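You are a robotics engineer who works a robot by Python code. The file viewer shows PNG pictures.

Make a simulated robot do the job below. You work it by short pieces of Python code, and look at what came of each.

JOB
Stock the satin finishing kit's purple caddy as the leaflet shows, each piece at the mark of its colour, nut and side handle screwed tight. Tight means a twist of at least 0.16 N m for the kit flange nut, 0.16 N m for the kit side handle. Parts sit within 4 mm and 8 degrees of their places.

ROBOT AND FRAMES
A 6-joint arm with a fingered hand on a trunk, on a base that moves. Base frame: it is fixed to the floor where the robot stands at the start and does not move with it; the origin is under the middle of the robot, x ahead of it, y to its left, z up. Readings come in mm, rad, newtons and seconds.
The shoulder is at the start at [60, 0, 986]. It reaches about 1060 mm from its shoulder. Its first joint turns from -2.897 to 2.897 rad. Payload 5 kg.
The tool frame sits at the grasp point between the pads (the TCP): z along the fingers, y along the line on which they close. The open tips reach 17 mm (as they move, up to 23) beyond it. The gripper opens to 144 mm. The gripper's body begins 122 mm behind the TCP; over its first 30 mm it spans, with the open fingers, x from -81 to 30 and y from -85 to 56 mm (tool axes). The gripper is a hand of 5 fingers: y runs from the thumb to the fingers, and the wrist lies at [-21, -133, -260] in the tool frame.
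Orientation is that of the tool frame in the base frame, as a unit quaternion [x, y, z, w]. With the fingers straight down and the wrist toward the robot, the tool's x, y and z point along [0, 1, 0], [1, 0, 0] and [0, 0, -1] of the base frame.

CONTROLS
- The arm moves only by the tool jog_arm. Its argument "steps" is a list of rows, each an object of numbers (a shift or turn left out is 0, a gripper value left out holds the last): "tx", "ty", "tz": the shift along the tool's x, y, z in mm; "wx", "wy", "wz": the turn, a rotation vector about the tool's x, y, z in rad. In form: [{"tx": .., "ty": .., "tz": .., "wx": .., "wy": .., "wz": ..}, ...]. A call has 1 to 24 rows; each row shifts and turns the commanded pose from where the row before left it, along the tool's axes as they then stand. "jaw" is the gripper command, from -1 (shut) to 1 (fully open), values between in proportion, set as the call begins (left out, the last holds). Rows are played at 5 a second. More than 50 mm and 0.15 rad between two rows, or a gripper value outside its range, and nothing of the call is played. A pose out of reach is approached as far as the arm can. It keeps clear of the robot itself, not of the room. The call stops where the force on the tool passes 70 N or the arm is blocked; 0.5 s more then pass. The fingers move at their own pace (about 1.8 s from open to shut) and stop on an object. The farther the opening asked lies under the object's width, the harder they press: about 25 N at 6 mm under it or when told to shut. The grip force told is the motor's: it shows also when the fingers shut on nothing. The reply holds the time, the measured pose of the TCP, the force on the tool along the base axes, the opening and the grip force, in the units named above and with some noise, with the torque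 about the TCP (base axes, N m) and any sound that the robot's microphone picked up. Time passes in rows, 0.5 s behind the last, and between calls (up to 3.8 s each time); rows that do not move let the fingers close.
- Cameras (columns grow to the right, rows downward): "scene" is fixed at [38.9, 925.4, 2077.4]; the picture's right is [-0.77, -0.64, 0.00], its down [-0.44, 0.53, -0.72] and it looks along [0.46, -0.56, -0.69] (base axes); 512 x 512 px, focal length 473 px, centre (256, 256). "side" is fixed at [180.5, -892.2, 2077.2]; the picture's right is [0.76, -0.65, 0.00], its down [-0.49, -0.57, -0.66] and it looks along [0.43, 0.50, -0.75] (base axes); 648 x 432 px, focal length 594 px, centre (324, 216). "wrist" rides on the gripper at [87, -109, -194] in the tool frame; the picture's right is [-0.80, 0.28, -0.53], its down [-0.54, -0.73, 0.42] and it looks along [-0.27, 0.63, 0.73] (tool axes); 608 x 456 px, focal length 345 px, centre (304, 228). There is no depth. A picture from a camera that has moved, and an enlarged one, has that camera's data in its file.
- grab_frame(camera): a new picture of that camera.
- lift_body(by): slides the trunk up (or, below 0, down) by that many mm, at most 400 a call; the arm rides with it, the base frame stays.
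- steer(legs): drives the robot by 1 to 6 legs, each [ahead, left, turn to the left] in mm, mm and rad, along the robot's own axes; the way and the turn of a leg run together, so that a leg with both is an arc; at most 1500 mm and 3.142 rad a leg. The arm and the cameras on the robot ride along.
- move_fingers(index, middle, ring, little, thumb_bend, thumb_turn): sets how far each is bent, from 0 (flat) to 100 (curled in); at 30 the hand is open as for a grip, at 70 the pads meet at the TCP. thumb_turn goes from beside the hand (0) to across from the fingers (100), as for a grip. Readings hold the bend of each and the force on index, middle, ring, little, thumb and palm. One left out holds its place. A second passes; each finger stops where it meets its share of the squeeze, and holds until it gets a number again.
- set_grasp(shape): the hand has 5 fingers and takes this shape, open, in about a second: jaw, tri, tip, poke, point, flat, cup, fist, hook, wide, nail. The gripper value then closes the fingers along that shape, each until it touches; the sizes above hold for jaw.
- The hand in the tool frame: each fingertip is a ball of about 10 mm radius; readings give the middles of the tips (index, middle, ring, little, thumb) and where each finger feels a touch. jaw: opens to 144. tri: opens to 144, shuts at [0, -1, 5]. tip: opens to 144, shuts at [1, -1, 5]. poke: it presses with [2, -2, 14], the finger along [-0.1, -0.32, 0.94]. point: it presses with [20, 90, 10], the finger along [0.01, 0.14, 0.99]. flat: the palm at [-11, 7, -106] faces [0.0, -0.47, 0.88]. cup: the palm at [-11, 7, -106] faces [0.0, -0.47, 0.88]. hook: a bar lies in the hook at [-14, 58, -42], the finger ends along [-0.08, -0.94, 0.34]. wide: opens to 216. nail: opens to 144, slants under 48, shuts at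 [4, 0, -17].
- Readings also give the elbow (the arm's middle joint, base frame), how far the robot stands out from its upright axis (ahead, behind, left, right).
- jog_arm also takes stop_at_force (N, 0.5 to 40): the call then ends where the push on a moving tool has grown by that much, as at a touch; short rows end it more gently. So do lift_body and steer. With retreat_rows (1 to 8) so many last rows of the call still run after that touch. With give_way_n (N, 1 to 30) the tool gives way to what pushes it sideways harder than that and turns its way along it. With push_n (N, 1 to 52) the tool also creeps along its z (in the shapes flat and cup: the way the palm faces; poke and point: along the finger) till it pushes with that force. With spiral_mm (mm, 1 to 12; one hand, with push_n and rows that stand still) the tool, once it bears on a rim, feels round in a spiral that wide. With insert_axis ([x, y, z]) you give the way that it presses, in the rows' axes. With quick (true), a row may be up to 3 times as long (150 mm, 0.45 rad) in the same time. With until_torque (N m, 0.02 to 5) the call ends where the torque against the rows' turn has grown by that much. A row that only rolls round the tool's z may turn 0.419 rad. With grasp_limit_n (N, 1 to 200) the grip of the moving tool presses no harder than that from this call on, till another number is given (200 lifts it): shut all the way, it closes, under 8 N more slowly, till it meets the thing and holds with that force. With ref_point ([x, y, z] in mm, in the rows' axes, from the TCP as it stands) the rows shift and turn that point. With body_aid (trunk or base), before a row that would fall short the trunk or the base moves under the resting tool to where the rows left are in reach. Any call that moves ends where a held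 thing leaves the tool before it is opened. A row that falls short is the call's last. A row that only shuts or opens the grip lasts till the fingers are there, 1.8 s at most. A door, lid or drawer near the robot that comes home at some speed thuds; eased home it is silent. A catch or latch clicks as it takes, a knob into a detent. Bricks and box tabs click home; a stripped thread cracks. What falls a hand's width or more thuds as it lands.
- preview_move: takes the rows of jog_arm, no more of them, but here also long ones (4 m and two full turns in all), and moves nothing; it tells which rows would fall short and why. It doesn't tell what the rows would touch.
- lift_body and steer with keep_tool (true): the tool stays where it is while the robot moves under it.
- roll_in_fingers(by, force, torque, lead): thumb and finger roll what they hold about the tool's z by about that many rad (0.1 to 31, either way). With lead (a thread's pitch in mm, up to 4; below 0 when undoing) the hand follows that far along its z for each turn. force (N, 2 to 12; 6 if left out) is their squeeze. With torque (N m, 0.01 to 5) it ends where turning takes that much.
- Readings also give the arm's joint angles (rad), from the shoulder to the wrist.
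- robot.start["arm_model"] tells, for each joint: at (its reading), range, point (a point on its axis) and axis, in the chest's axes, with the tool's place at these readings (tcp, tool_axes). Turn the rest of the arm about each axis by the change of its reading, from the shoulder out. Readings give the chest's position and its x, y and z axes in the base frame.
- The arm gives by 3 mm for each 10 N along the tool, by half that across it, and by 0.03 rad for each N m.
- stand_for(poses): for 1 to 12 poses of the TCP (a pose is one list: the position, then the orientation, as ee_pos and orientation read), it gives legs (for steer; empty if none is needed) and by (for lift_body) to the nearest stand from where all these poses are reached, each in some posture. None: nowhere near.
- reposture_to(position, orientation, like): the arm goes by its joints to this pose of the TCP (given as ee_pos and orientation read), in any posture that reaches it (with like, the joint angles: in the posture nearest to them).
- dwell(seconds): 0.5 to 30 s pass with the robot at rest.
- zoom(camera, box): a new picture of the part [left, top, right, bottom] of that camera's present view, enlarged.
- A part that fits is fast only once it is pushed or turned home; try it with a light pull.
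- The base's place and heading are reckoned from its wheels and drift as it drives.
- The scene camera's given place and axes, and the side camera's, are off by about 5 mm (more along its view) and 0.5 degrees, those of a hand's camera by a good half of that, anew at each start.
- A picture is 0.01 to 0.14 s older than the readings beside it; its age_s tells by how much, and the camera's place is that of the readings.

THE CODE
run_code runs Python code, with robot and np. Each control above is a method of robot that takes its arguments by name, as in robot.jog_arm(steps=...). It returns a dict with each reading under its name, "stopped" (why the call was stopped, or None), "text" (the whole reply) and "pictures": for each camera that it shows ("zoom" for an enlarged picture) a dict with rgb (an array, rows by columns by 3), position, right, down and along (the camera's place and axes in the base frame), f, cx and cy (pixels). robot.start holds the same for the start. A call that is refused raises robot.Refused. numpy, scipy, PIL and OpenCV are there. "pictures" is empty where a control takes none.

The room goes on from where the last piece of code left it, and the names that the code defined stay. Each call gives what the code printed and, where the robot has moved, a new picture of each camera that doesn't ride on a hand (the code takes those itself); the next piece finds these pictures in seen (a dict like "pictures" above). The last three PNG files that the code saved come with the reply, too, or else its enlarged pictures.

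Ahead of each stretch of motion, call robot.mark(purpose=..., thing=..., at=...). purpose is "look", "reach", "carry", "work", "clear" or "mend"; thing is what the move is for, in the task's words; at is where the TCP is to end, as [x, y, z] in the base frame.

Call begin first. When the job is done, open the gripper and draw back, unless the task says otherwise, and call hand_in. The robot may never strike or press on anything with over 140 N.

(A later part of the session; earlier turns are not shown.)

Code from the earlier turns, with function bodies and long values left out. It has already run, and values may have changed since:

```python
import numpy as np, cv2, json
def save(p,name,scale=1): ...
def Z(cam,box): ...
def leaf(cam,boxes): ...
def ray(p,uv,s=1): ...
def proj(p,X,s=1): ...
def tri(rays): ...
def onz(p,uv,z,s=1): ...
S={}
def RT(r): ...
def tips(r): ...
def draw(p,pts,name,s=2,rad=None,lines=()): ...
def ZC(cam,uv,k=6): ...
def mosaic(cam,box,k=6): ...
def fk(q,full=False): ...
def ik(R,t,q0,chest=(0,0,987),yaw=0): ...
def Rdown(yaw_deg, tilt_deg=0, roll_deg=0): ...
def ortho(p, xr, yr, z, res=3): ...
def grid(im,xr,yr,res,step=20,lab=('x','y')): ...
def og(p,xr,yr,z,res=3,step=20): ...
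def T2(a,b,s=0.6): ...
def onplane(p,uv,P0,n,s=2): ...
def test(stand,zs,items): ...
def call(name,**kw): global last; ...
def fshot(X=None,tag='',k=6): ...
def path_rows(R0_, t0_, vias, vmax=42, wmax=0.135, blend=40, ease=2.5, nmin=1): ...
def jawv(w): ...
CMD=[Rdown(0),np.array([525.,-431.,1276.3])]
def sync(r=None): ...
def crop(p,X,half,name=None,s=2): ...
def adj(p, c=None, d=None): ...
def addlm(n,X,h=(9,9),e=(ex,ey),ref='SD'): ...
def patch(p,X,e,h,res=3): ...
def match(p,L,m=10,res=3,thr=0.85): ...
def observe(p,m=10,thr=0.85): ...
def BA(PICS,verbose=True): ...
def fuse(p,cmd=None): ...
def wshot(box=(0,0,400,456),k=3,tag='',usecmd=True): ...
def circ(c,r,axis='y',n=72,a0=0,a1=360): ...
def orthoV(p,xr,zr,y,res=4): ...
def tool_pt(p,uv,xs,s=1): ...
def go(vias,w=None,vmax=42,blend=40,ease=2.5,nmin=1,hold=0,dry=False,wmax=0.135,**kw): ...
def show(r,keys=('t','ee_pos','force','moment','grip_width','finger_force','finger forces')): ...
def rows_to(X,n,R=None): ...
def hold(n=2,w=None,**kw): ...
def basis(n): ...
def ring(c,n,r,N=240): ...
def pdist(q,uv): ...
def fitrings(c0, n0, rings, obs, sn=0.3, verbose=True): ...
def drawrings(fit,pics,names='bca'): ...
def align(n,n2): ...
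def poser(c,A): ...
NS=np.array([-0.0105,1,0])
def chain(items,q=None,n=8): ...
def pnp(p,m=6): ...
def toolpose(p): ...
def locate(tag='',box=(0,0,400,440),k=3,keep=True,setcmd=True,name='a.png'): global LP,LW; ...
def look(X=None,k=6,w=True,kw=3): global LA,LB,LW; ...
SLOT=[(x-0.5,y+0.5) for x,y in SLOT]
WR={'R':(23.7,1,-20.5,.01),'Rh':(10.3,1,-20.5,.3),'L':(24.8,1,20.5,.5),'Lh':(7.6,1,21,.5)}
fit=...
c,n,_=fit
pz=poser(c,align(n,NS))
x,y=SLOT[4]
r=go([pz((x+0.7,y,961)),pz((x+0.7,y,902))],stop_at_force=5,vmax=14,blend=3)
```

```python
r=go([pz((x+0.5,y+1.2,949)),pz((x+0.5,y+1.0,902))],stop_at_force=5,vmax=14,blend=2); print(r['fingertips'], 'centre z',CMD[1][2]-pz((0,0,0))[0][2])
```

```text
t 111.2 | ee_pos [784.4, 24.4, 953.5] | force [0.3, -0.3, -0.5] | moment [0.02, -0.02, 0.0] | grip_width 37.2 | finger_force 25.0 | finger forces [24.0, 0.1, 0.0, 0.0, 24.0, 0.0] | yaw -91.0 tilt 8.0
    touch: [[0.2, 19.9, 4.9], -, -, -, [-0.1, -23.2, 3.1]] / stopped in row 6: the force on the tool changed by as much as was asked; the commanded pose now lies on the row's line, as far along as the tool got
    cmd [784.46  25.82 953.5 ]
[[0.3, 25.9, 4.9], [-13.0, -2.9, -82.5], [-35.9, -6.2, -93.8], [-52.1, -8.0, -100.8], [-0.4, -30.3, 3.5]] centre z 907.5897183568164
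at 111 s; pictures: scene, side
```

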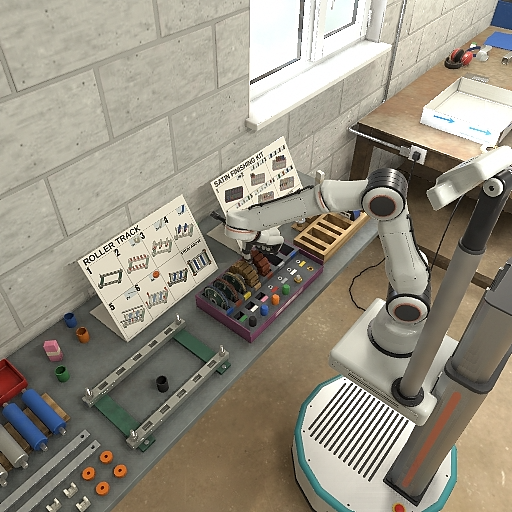

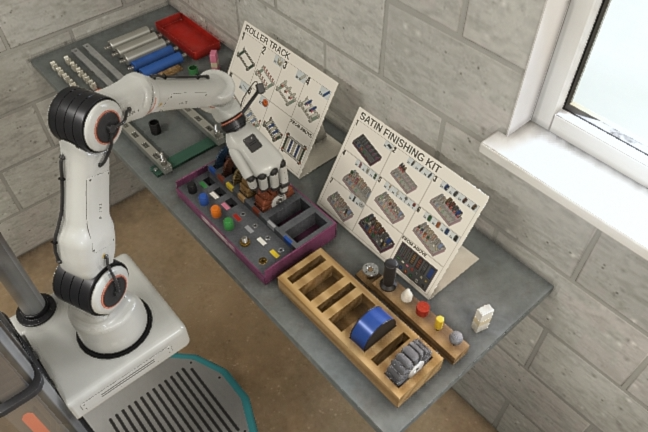

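```python
robot.mark(purpose='clear',thing='red fleece wheel',at=[784.4,24,995])
r=hold(1,w=44); print(r['fingertips'])
r=go([((784.4,24,992),None)],ease=1.3,vmax=22)
robot.mark(purpose='reach',thing='blue foil roll',at=[706,-440,940])
r=go([((775,-10,1012),-89.4),((708,-400,1012),-89.4),((706,-440,985),-89.4)],w=62,blend=25,vmax=46); print(r['fingertips'])
p=locate('A13')
```

```text
t 112.2 | ee_pos [785.1, 22.6, 953.1] | force [0.6, -3.4, 0.6] | moment [0.11, -0.02, 0.03] | grip_width 44.9 | finger_force 0.1 | finger forces [0.4, 0.1, 0.0, 0.0, 3.9, 0.1] | yaw -91.1 tilt 8.0
    mean force: [-0.04, -1.43, 0.5] / touch: [[1.1, 21.3, 4.5], -, -, -, [-1.2, -45.3, -6.5]]
[[0.6, 30.6, 4.9], [-13.0, -2.9, -82.5], [-35.9, -6.2, -93.8], [-52.1, -8.0, -100.8], [-0.5, -32.7, 2.9]]
t 113.2 | ee_pos [785.7, 21.7, 991.2] | force [0.1, 0.2, 0.2] | moment [0.02, -0.01, 0.0] | grip_width 37.8 | finger_force 0.1 | finger forces [0.0, 0.0, 0.1, 0.0, 0.1, 0.1] | yaw -91.0 tilt 8.0
    meas-cmd [ 1.3 -2.3 -0.8] [-0.2  -0.21 -0.27]
t 117.2 | ee_pos [703.2, -440.9, 984.0] | force [-0.2, 0.1, -0.3] | moment [0.05, -0.01, 0.03] | grip_width 58.6 | finger_force 0.1 | finger forces [0.1, 0.1, 0.0, 0.1, 0.1, 0.0] | yaw -89.8 tilt 0.1
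    meas-cmd [-2.8 -0.9 -1. ] [-0.11 -0.   -0.37]
[[0.0, 41.0, 5.5], [-11.4, -5.1, -66.9], [-34.5, -10.0, -78.3], [-51.5, -11.5, -87.4], [0.8, -41.7, 4.1]]
marks 11 med 0.14 bad [] d [-0.45  0.27  0.54] [ 0.   -0.17  0.  ]
true-cmd [-1.52 -0.19 -0.76] [-0.13 -0.19 -0.21]
at 117 s; pictures: scene, side, a.png
```

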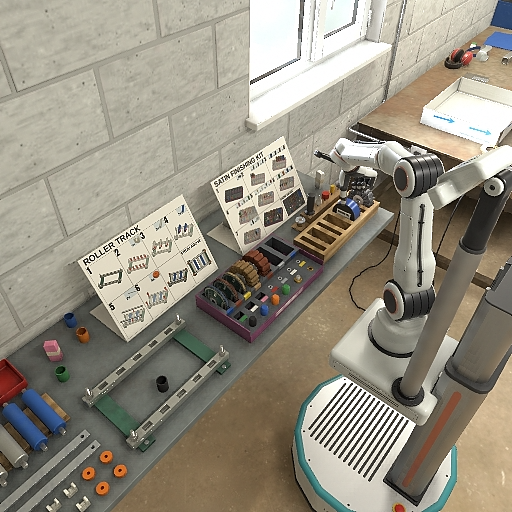

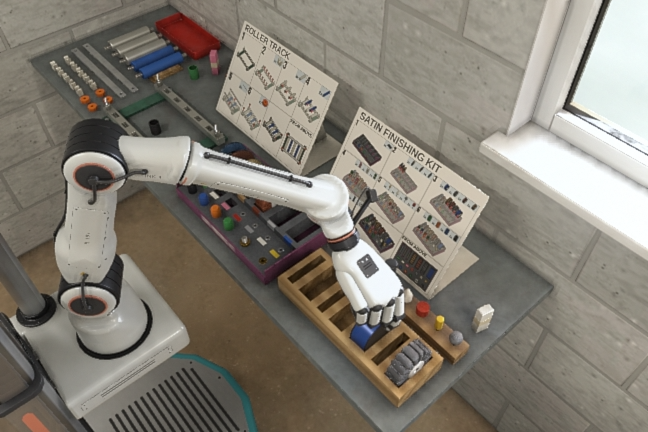

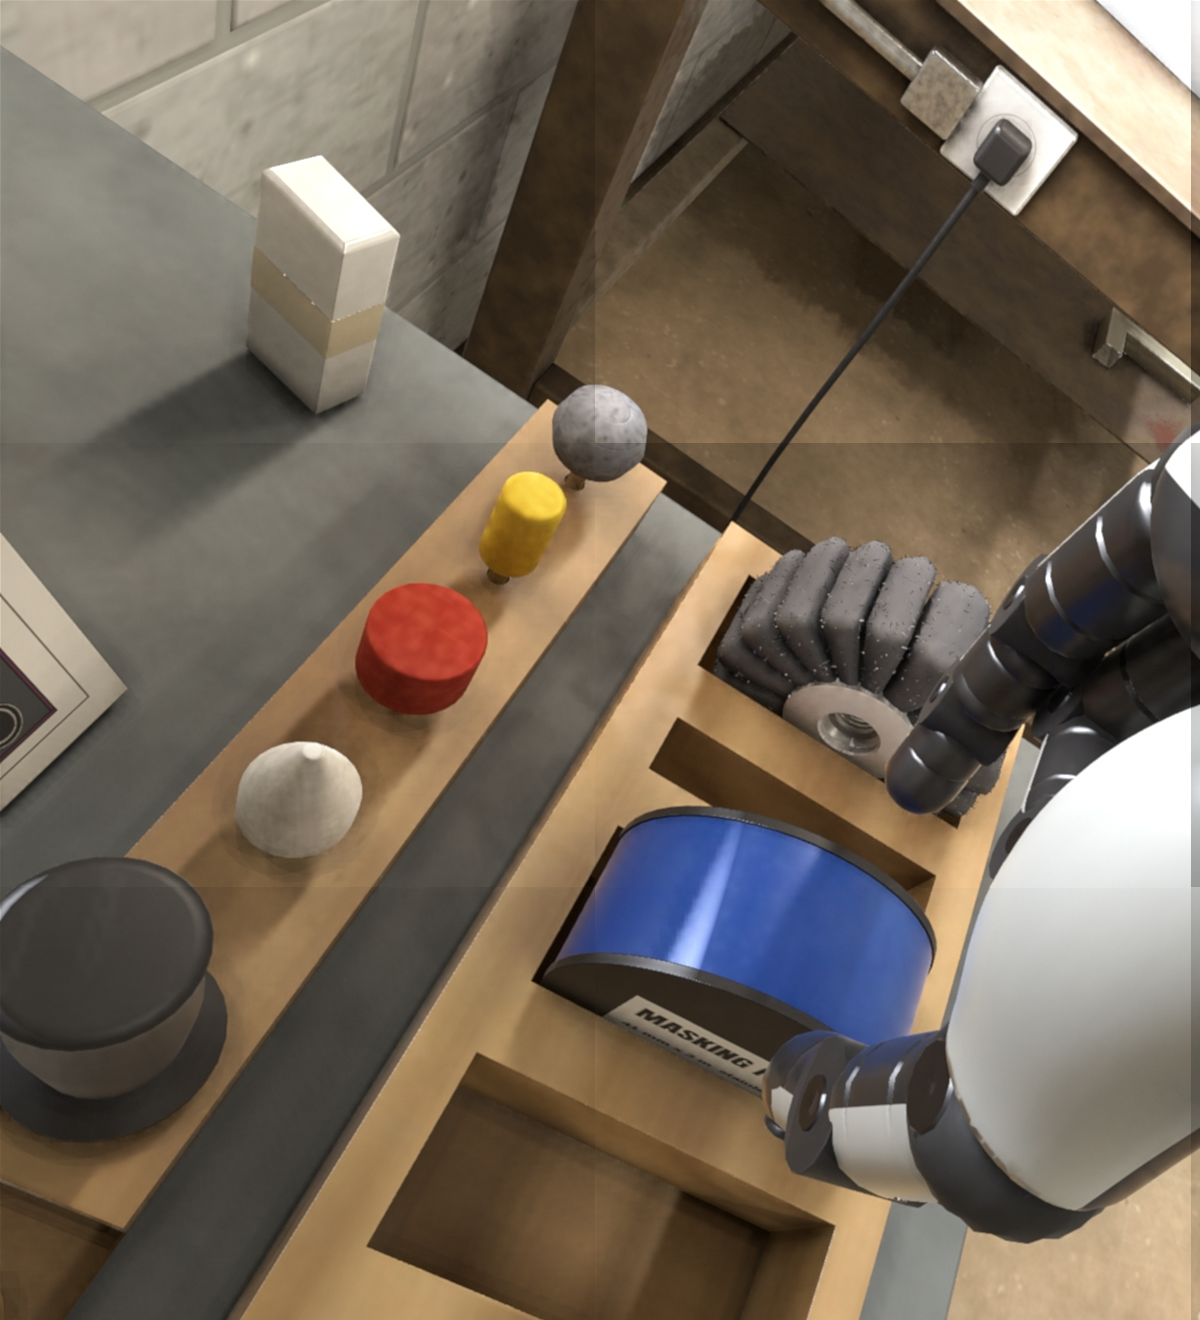

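```python
r=go([((705.5,-440.3,972),-89.4),((705.5,-440.3,942),-89.4)],blend=4,vmax=14,ease=1.5)
r=hold(2,w=0); print(r['fingertips'])
if r['grip_width']>35:
    robot.mark(purpose='carry',thing='blue foil roll',at=[782.7,-108.7,942])
    r=go([((705.5,-440.3,1010),-89.4)],vmax=22,ease=1.6)
    r=go([((703,-410,1035),-76),((725,-265,1065),0),((778,-120,1050),78),((782.7,-108.7,1003),90.6)],wmax=0.149,vmax=48,ease=1.6,blend=30); print(r['fingertips'])
    p=locate('A14'); look((782,-100,955))
```

```text
t 118.5 | ee_pos [706.1, -442.0, 940.4] | force [0.9, -0.5, -0.4] | moment [0.02, 0.01, 0.03] | grip_width 58.6 | finger_force 0.0 | finger forces [0.1, 0.1, 0.0, 0.0, 0.0, 0.1] | yaw -89.8 tilt 0.0
    meas-cmd [ 0.6 -1.7 -1.6] [ 0.    0.   -0.37]
t 120.2 | ee_pos [706.3, -442.1, 940.2] | force [1.1, 1.3, -0.3] | moment [0.03, 0.03, 0.02] | grip_width 40.9 | finger_force 25.0 | finger forces [22.1, 0.0, 0.1, 0.0, 22.2, 0.0] | yaw -89.8 tilt 0.0
    mean force: [0.06, 0.1, 0.03] / touch: [[0.4, 22.0, 4.5], -, -, -, [0.1, -24.5, 3.9]]
[[0.6, 27.6, 5.3], [-11.4, -6.3, -77.1], [-35.2, -8.4, -87.6], [-50.7, -10.0, -95.8], [-0.4, -33.3, 4.1]]
t 121.7 | ee_pos [703.2, -441.9, 1012.5] | force [-1.0, 0.9, -2.0] | moment [-0.01, 0.0, 0.02] | grip_width 41.3 | finger_force 25.3 | finger forces [23.1, 0.0, 0.1, 0.0, 23.0, 0.0] | yaw -89.8 tilt 0.0
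    touch: [[1.3, 21.9, 5.2], -, -, -, [0.9, -25.9, 4.0]]
    meas-cmd [-2.3 -1.6  2.5] [ 0.    0.   -0.37]
t 126.7 | ee_pos [780.8, -110.8, 1003.5] | force [0.3, -0.2, -1.3] | moment [0.0, -0.07, -0.01] | grip_width 41.0 | finger_force 24.5 | finger forces [23.9, 0.0, 0.0, 0.1, 23.7, 0.0] | yaw 90.5 tilt 0.2
    touch: [[0.7, 21.9, 5.1], -, -, -, [1.0, -24.9, 4.4]]
    meas-cmd [-1.9 -2.1  0.5] [-0.12  0.11 -0.14]
[[0.7, 28.6, 4.9], [-11.9, -4.4, -84.6], [-35.6, -5.5, -92.4], [-52.9, -7.1, -100.4], [1.2, -33.0, 4.2]]
marks 19 med 0.11 bad [] d [0.7  0.9  0.27] [-0.1   0.   -0.05]
true-cmd [-0.26 -1.98  1.15] [-0.23  0.07 -0.05]
at 127 s; pictures: scene, side, b.png, c.png, a.png
```

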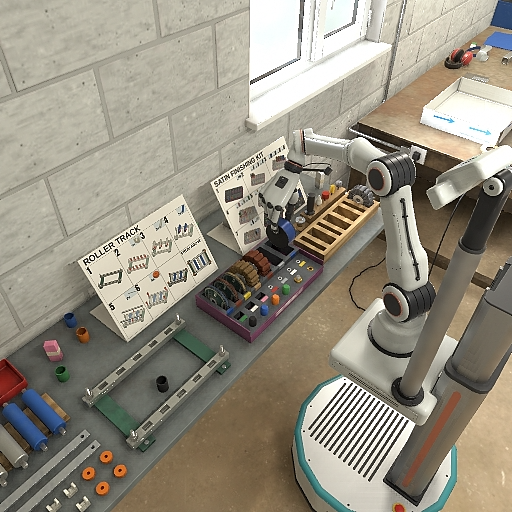

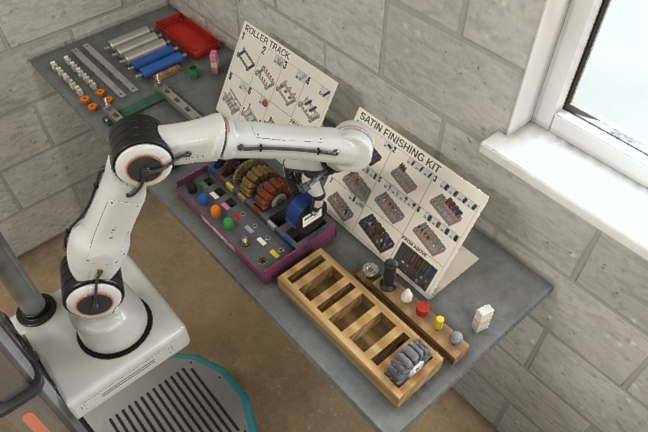

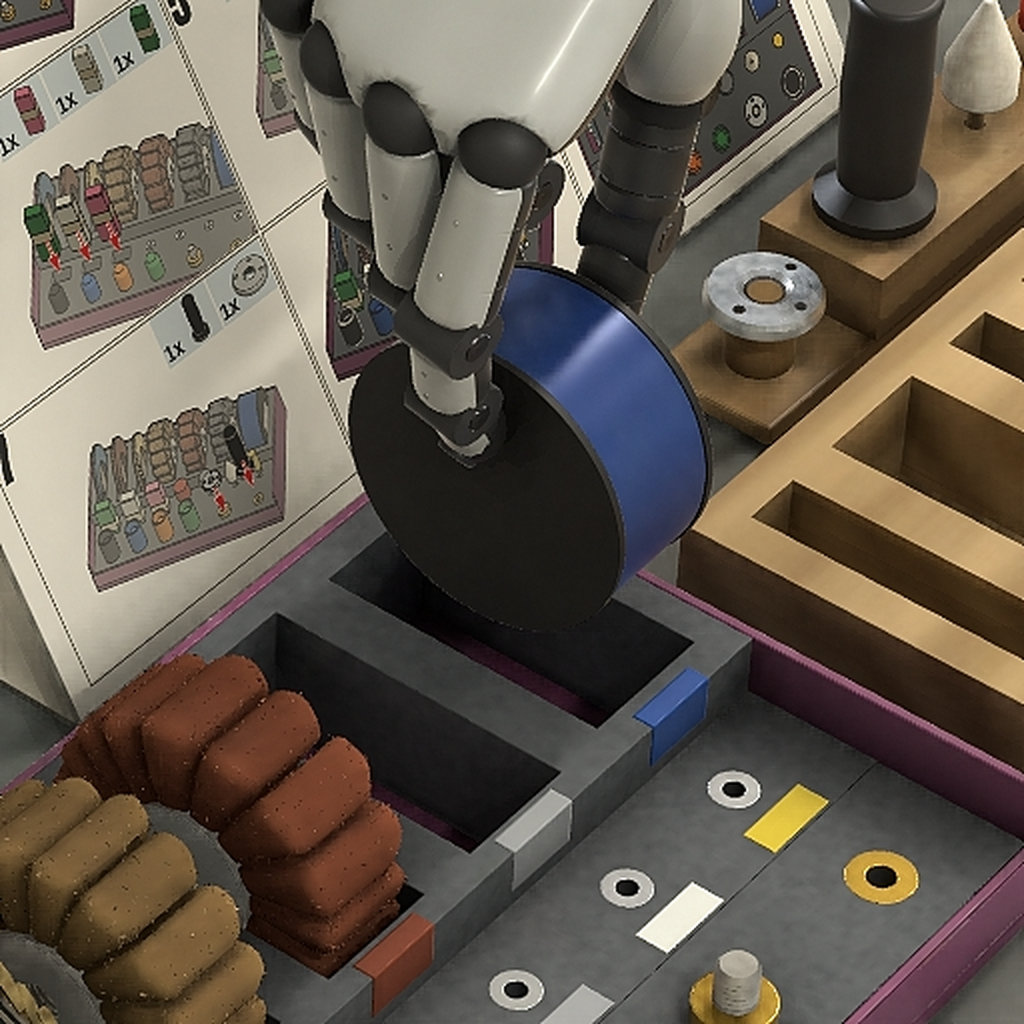

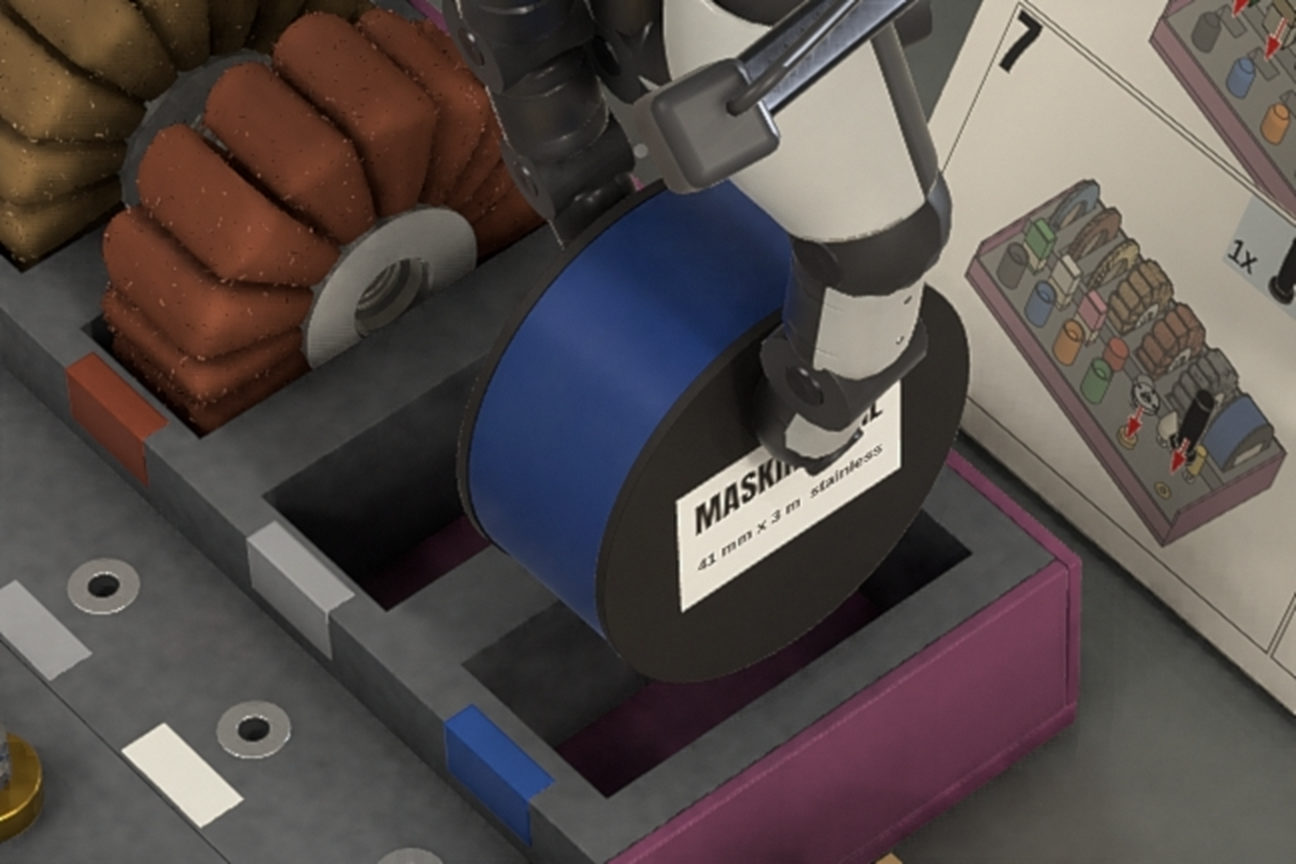

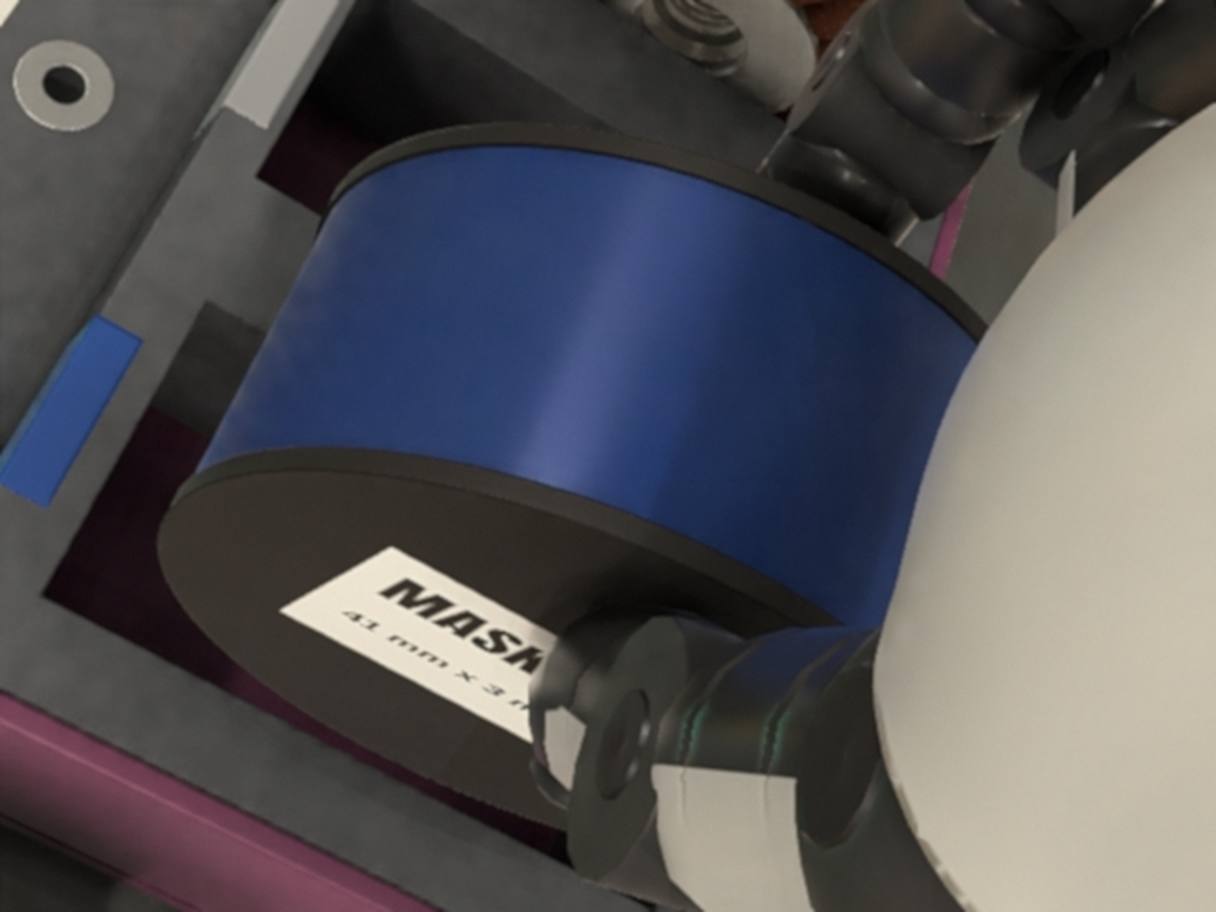

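```python
RR={'R':(49.5,1,-23.3,.01),'L':(49.5,1,23.3,.7),'Li':(49.5,1,20.6,.7)}
fit=fitrings((782,-112,968),(0,1,0),RR,[
 (LB,2,'R',[(969,365),(955,440),(905,530),(840,605),(765,660),(690,682),(635,662),(606,595),(622,515),(675,420),(745,345),(945,298)]),
 (LA,2,'L',[(349,425),(365,490),(410,560),(470,610),(540,631),(595,615),(620,555),(605,480),(565,418),(510,368),(375,362)]),
 (LW,2,'R',[(158,545),(200,490),(300,470),(430,478),(570,512),(700,565),(180,605),(260,680),(380,755),(500,810)]),
 (LW,2,'L',[(380,150),(450,127),(540,123),(650,140),(760,175),(880,238)])])
print(CMD[1]); c,n,_=fit; drawrings(fit,[LB],'a')
pz=poser(c,align(n,NS)); x,y=SLOT[6]; print(pz((x,y,958))[0])
```

```text
centre [ 782.41 -112.25  966.48] normal [-0.028, 0.999, -0.015] {'R': [49.9, -23.3], 'L': [50.2, 23.2], 'Li': [49.5, 20.6]} rms 0.3526731733725079
[ 782.44 -110.68 1004.15]
[ 782.77 -107.7   995.69]
at 127 s; pictures: a.png
```

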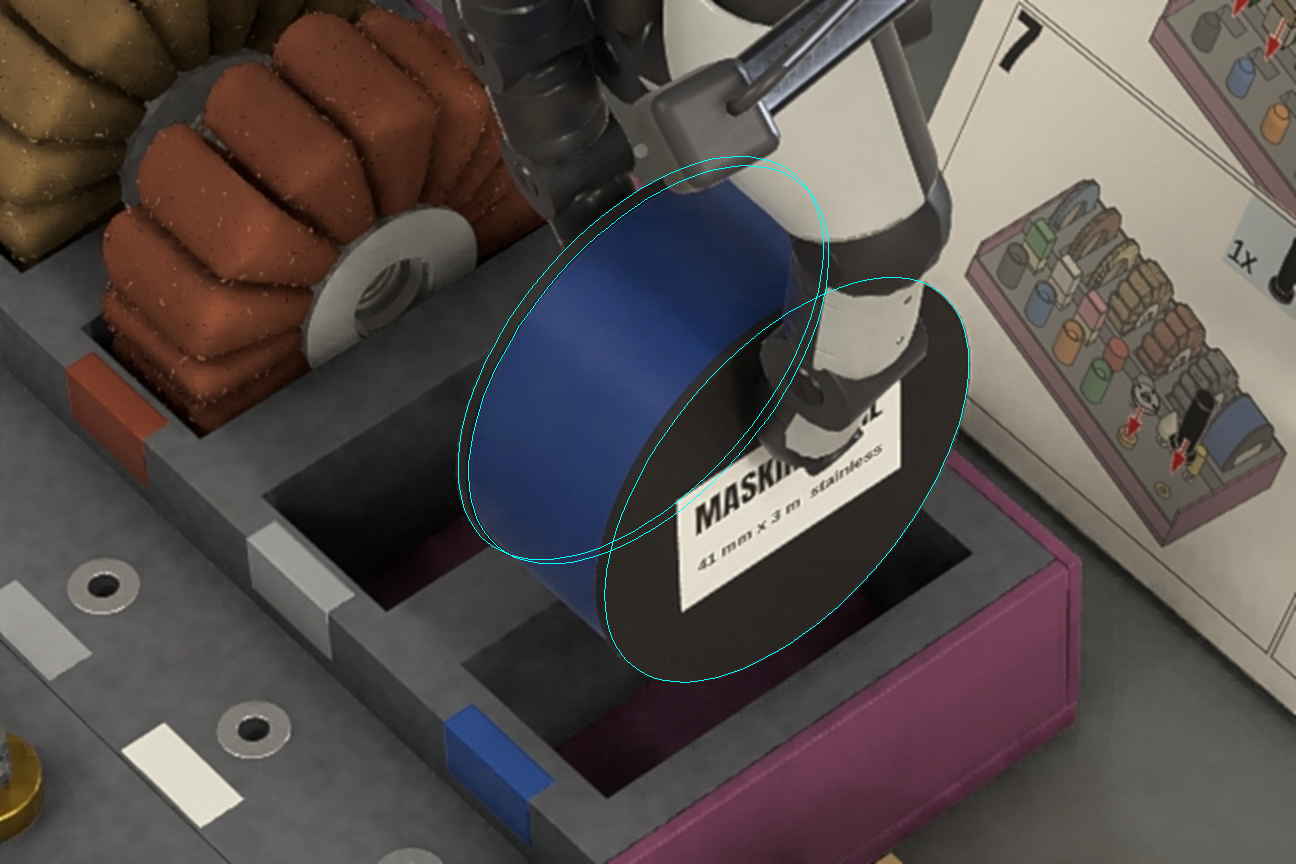

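```python
def edges(p,x0,x1,yr,z,res=5):
    im=ortho(p,(x0,x1),yr,z,res).astype(float).mean(2).mean(0); g=np.gradient(cv2.GaussianBlur(im[None],(0,0),1.2)[0]); ys=yr[1]-(np.arange(len(im))+0.5)/res
    return ys[g.argmin()],ys[g.argmax()]
for k,hw in((5,22),(6,24.6)):
    for nm in('SC','SD'):
        p_=adj(S[nm]); y0=SLOT[k][1]; print(k,nm,y0,(edges(p_,770,795,(y0+hw-4,y0+hw+4),902.2)[0]+edges(p_,770,795,(y0-hw-4,y0-hw+4),902.2)[1])/2)
r=go([pz((x,y,958)),pz((x,y,899))],stop_at_force=5,vmax=14,blend=3); print(r['fingertips'], 'centre z',CMD[1][2]-pz((0,0,0))[0][2])
```

```text
5 SC -40.2 -40.3
5 SD -40.2 -40.800000000000004
6 SC -108.7 -108.7
6 SD -108.7 -109.2
t 130.2 | ee_pos [782.6, -106.5, 941.9] | force [0.9, -3.1, -0.2] | moment [-0.09, 0.0, 0.02] | grip_width 41.9 | finger_force 25.0 | finger forces [21.8, 0.1, 0.0, 0.0, 25.2, 0.0] | yaw 89.5 tilt 0.4
    touch: [[1.4, 20.7, 5.3], -, -, -, [0.6, -26.1, 3.8]] / stopped in row 7: the force on the tool changed by as much as was asked; the commanded pose now lies on the row's line, as far along as the tool got
    cmd [ 782.77 -107.7   941.89]
[[1.3, 28.2, 4.9], [-11.9, -4.4, -84.6], [-35.6, -5.5, -92.4], [-52.9, -7.1, -100.4], [0.9, -33.7, 4.4]] centre z 904.2036297347718
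at 130 s; pictures: scene, side
```

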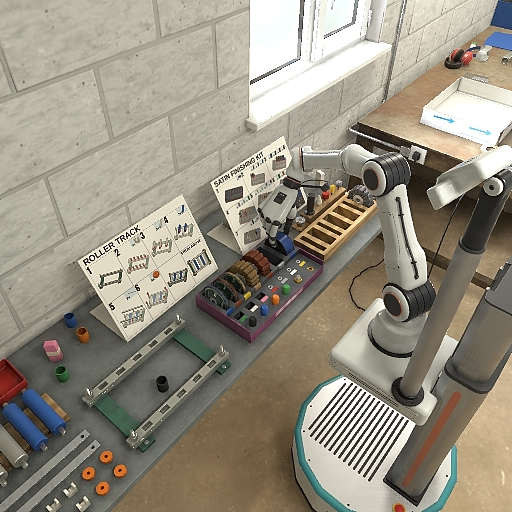

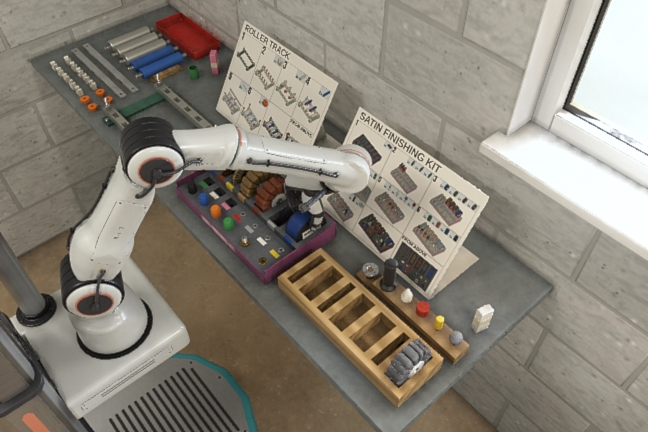

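```python
robot.mark(purpose='clear',thing='blue foil roll',at=[782.7,-108,990])
r=hold(1,w=56); print(r['fingertips'])
r=go([((782.7,-108,992),None)],ease=1.3,vmax=25)
robot.mark(purpose='reach',thing='grey fleece wheel',at=[706.5,-551,956])
r=go([((775,-130,1020),78),((730,-320,1045),0),((708,-535,1020),-80),((706.5,-550.5,990),-89.4)],wmax=0.149,vmax=48,ease=1.6,blend=25); print(r['fingertips'])
p=locate('A15')
save(np.vstack([og(p,(685,725),(-590,-515),957,6,5) for p in(LW,adj(S['SC']),adj(S['SD']))]),'b.png')
```

```text
t 132.3 | ee_pos [783.2, -106.3, 941.6] | force [-1.1, -0.4, -0.8] | moment [-0.01, -0.01, 0.03] | grip_width 57.8 | finger_force 0.0 | finger forces [0.0, 0.1, 0.0, 0.0, 0.0, 0.0] | yaw 89.7 tilt 0.7
    mean force: [-0.03, -0.76, -0.03]
[[-0.2, 38.4, 5.3], [-13.3, -5.0, -66.7], [-35.0, -10.0, -78.9], [-51.5, -10.8, -88.3], [0.3, -40.1, 3.6]]
t 133.3 | ee_pos [781.8, -108.9, 990.2] | force [0.1, 0.5, 0.1] | moment [-0.05, -0.04, 0.03] | grip_width 57.8 | finger_force 0.1 | finger forces [0.0, 0.0, 0.0, 0.0, 0.1, 0.0] | yaw 89.5 tilt 0.7
    meas-cmd [-0.9 -0.9 -1.8] [ 0.04  0.04 -0.02]
t 138.3 | ee_pos [706.8, -549.6, 987.6] | force [-0.7, 0.1, -0.2] | moment [0.01, 0.05, -0.01] | grip_width 57.8 | finger_force 0.1 | finger forces [0.0, 0.0, 0.0, 0.1, 0.0, 0.0] | yaw -89.5 tilt 0.4
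    meas-cmd [ 0.3  0.9 -2.4] [ 0.34 -0.11 -0.14]
[[-0.2, 38.4, 5.3], [-13.3, -5.0, -66.7], [-35.0, -10.0, -78.9], [-51.5, -10.8, -88.3], [0.3, -40.1, 3.6]]
marks 4 med 0.16 bad [] d [-0.11  0.59 -0.38] [ 0.03 -0.03 -0.07]
true-cmd [ 1.52  1.49 -3.18] [ 0.31 -0.07 -0.17]
at 138 s; pictures: scene, side, a.png, b.png
```

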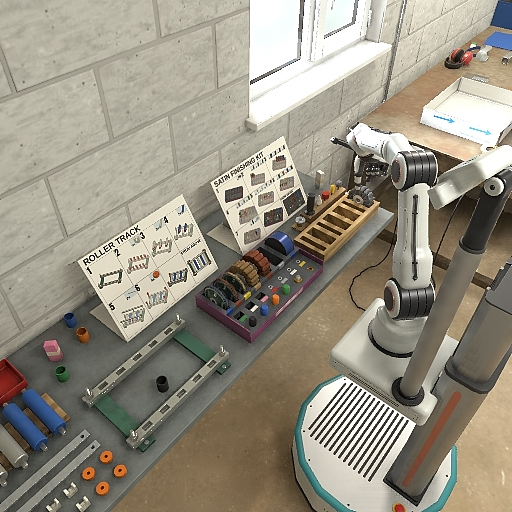

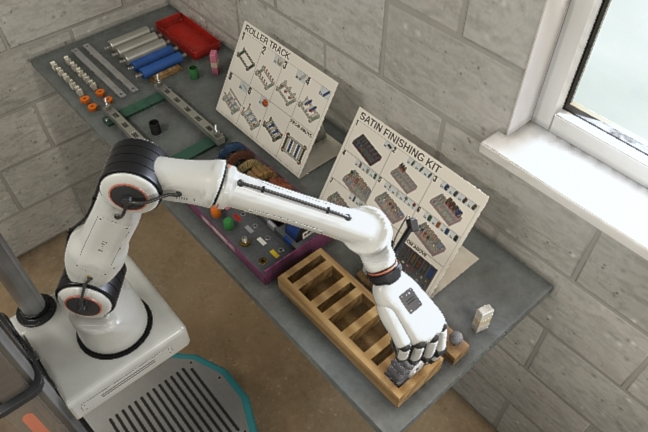

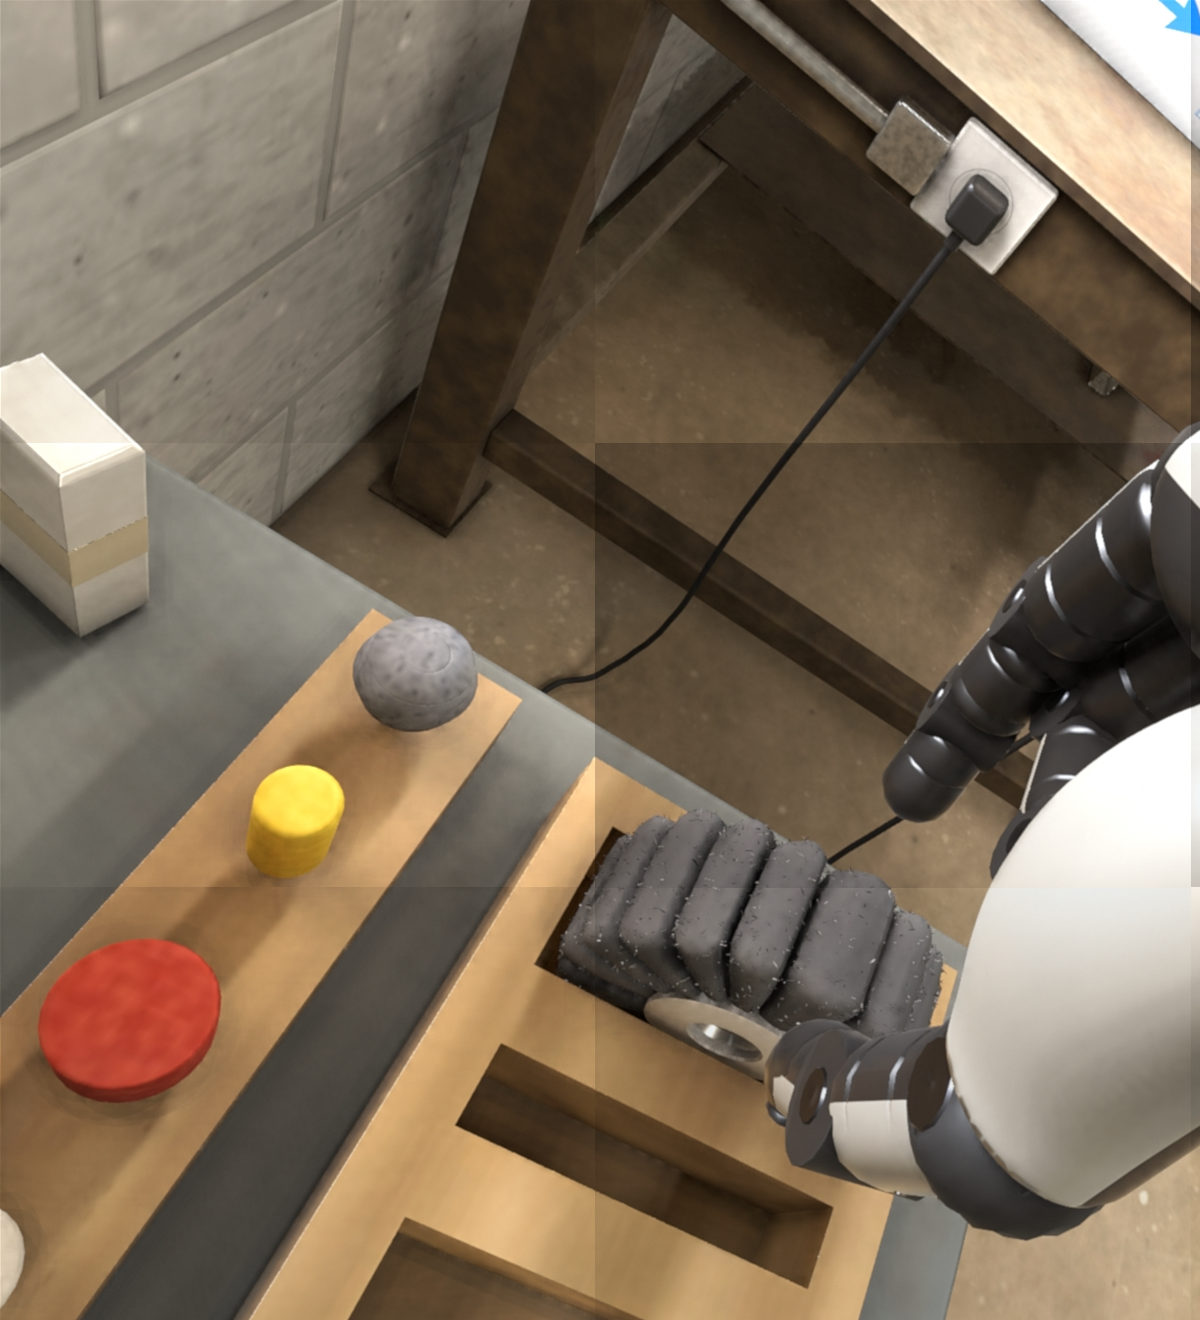

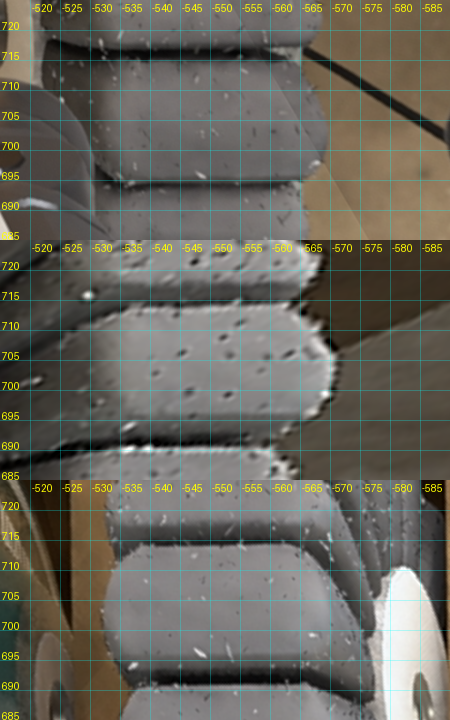

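```python
r=go([((706.5,-551,975),-89.4),((706.5,-551,955.5),-89.4)],blend=4,vmax=12,ease=1.5)
r=hold(2,w=0); print(r['fingertips'])
if r['grip_width']>30:
    robot.mark(purpose='carry',thing='grey fleece wheel',at=[781.7,-40.5,955])
    r=go([((706.5,-551,1020),-89.4)],vmax=22,ease=1.6)
    r=go([((704,-515,1045),-76),((725,-290,1085),0),((778,-60,1080),78),((781.7,-40.5,1070),90.6),((781.7,-40.5,1016),90.6)],wmax=0.149,vmax=49,ease=1.4,blend=22); print(r['fingertips'])
    p=locate('A16'); look((782,-40,960))
```

```text
t 139.6 | ee_pos [704.3, -550.9, 953.2] | force [0.0, -0.4, 0.3] | moment [0.03, -0.02, -0.02] | grip_width 57.8 | finger_force 0.0 | finger forces [0.0, 0.0, 0.1, 0.1, 0.0, 0.1] | yaw -89.0 tilt 0.2
    meas-cmd [-2.2  0.1 -2.3] [ 0.   -0.23  0.43]
t 141.7 | ee_pos [704.0, -551.5, 954.0] | force [1.0, 1.2, -0.4] | moment [0.05, 0.0, 0.01] | grip_width 37.6 | finger_force 24.9 | finger forces [21.6, 0.0, 0.0, 0.0, 21.9, 0.0] | yaw -89.1 tilt 0.2
    mean force: [-0.04, 0.34, 0.04] / touch: [[-0.3, 20.7, 5.4], -, -, -, [0.7, -20.6, 3.4]]
[[-0.5, 28.4, 4.6], [-12.0, -5.0, -78.9], [-34.5, -9.8, -90.2], [-51.1, -9.0, -97.6], [-0.1, -29.6, 3.5]]
t 143.0 | ee_pos [704.4, -548.3, 1017.9] | force [-0.2, 1.0, -1.6] | moment [0.0, 0.01, -0.02] | grip_width 37.4 | finger_force 24.7 | finger forces [21.8, 0.1, 0.1, 0.0, 21.6, 0.1] | yaw -89.1 tilt 0.2
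    touch: [[0.2, 20.8, 5.0], -, -, -, [-0.3, -22.0, 3.8]]
    meas-cmd [-2.1  2.7 -2.1] [ 0.   -0.23  0.32]
t 148.1 | ee_pos [778.1, -40.5, 1015.6] | force [0.3, 0.4, -0.8] | moment [0.05, -0.04, -0.01] | grip_width 37.3 | finger_force 25.0 | finger forces [22.2, 0.0, 0.0, 0.1, 22.2, 0.0] | yaw 90.8 tilt 0.1
    touch: [[0.3, 21.5, 5.2], -, -, -, [-0.8, -20.0, 4.1]]
    meas-cmd [-3.6  0.  -0.4] [-0.    0.11  0.2 ]
[[-0.5, 28.4, 4.6], [-12.5, -3.4, -83.8], [-35.6, -5.9, -93.3], [-53.4, -8.0, -100.7], [0.3, -28.4, 4.2]]
marks 17 med 0.1 bad [] d [-0.14 -0.02 -0.27] [-0.06  0.05  0.07]
true-cmd [-3.01  0.19 -0.52] [0.03 0.11 0.28]
at 148 s; pictures: scene, side, b.png, c.png, a.png
```

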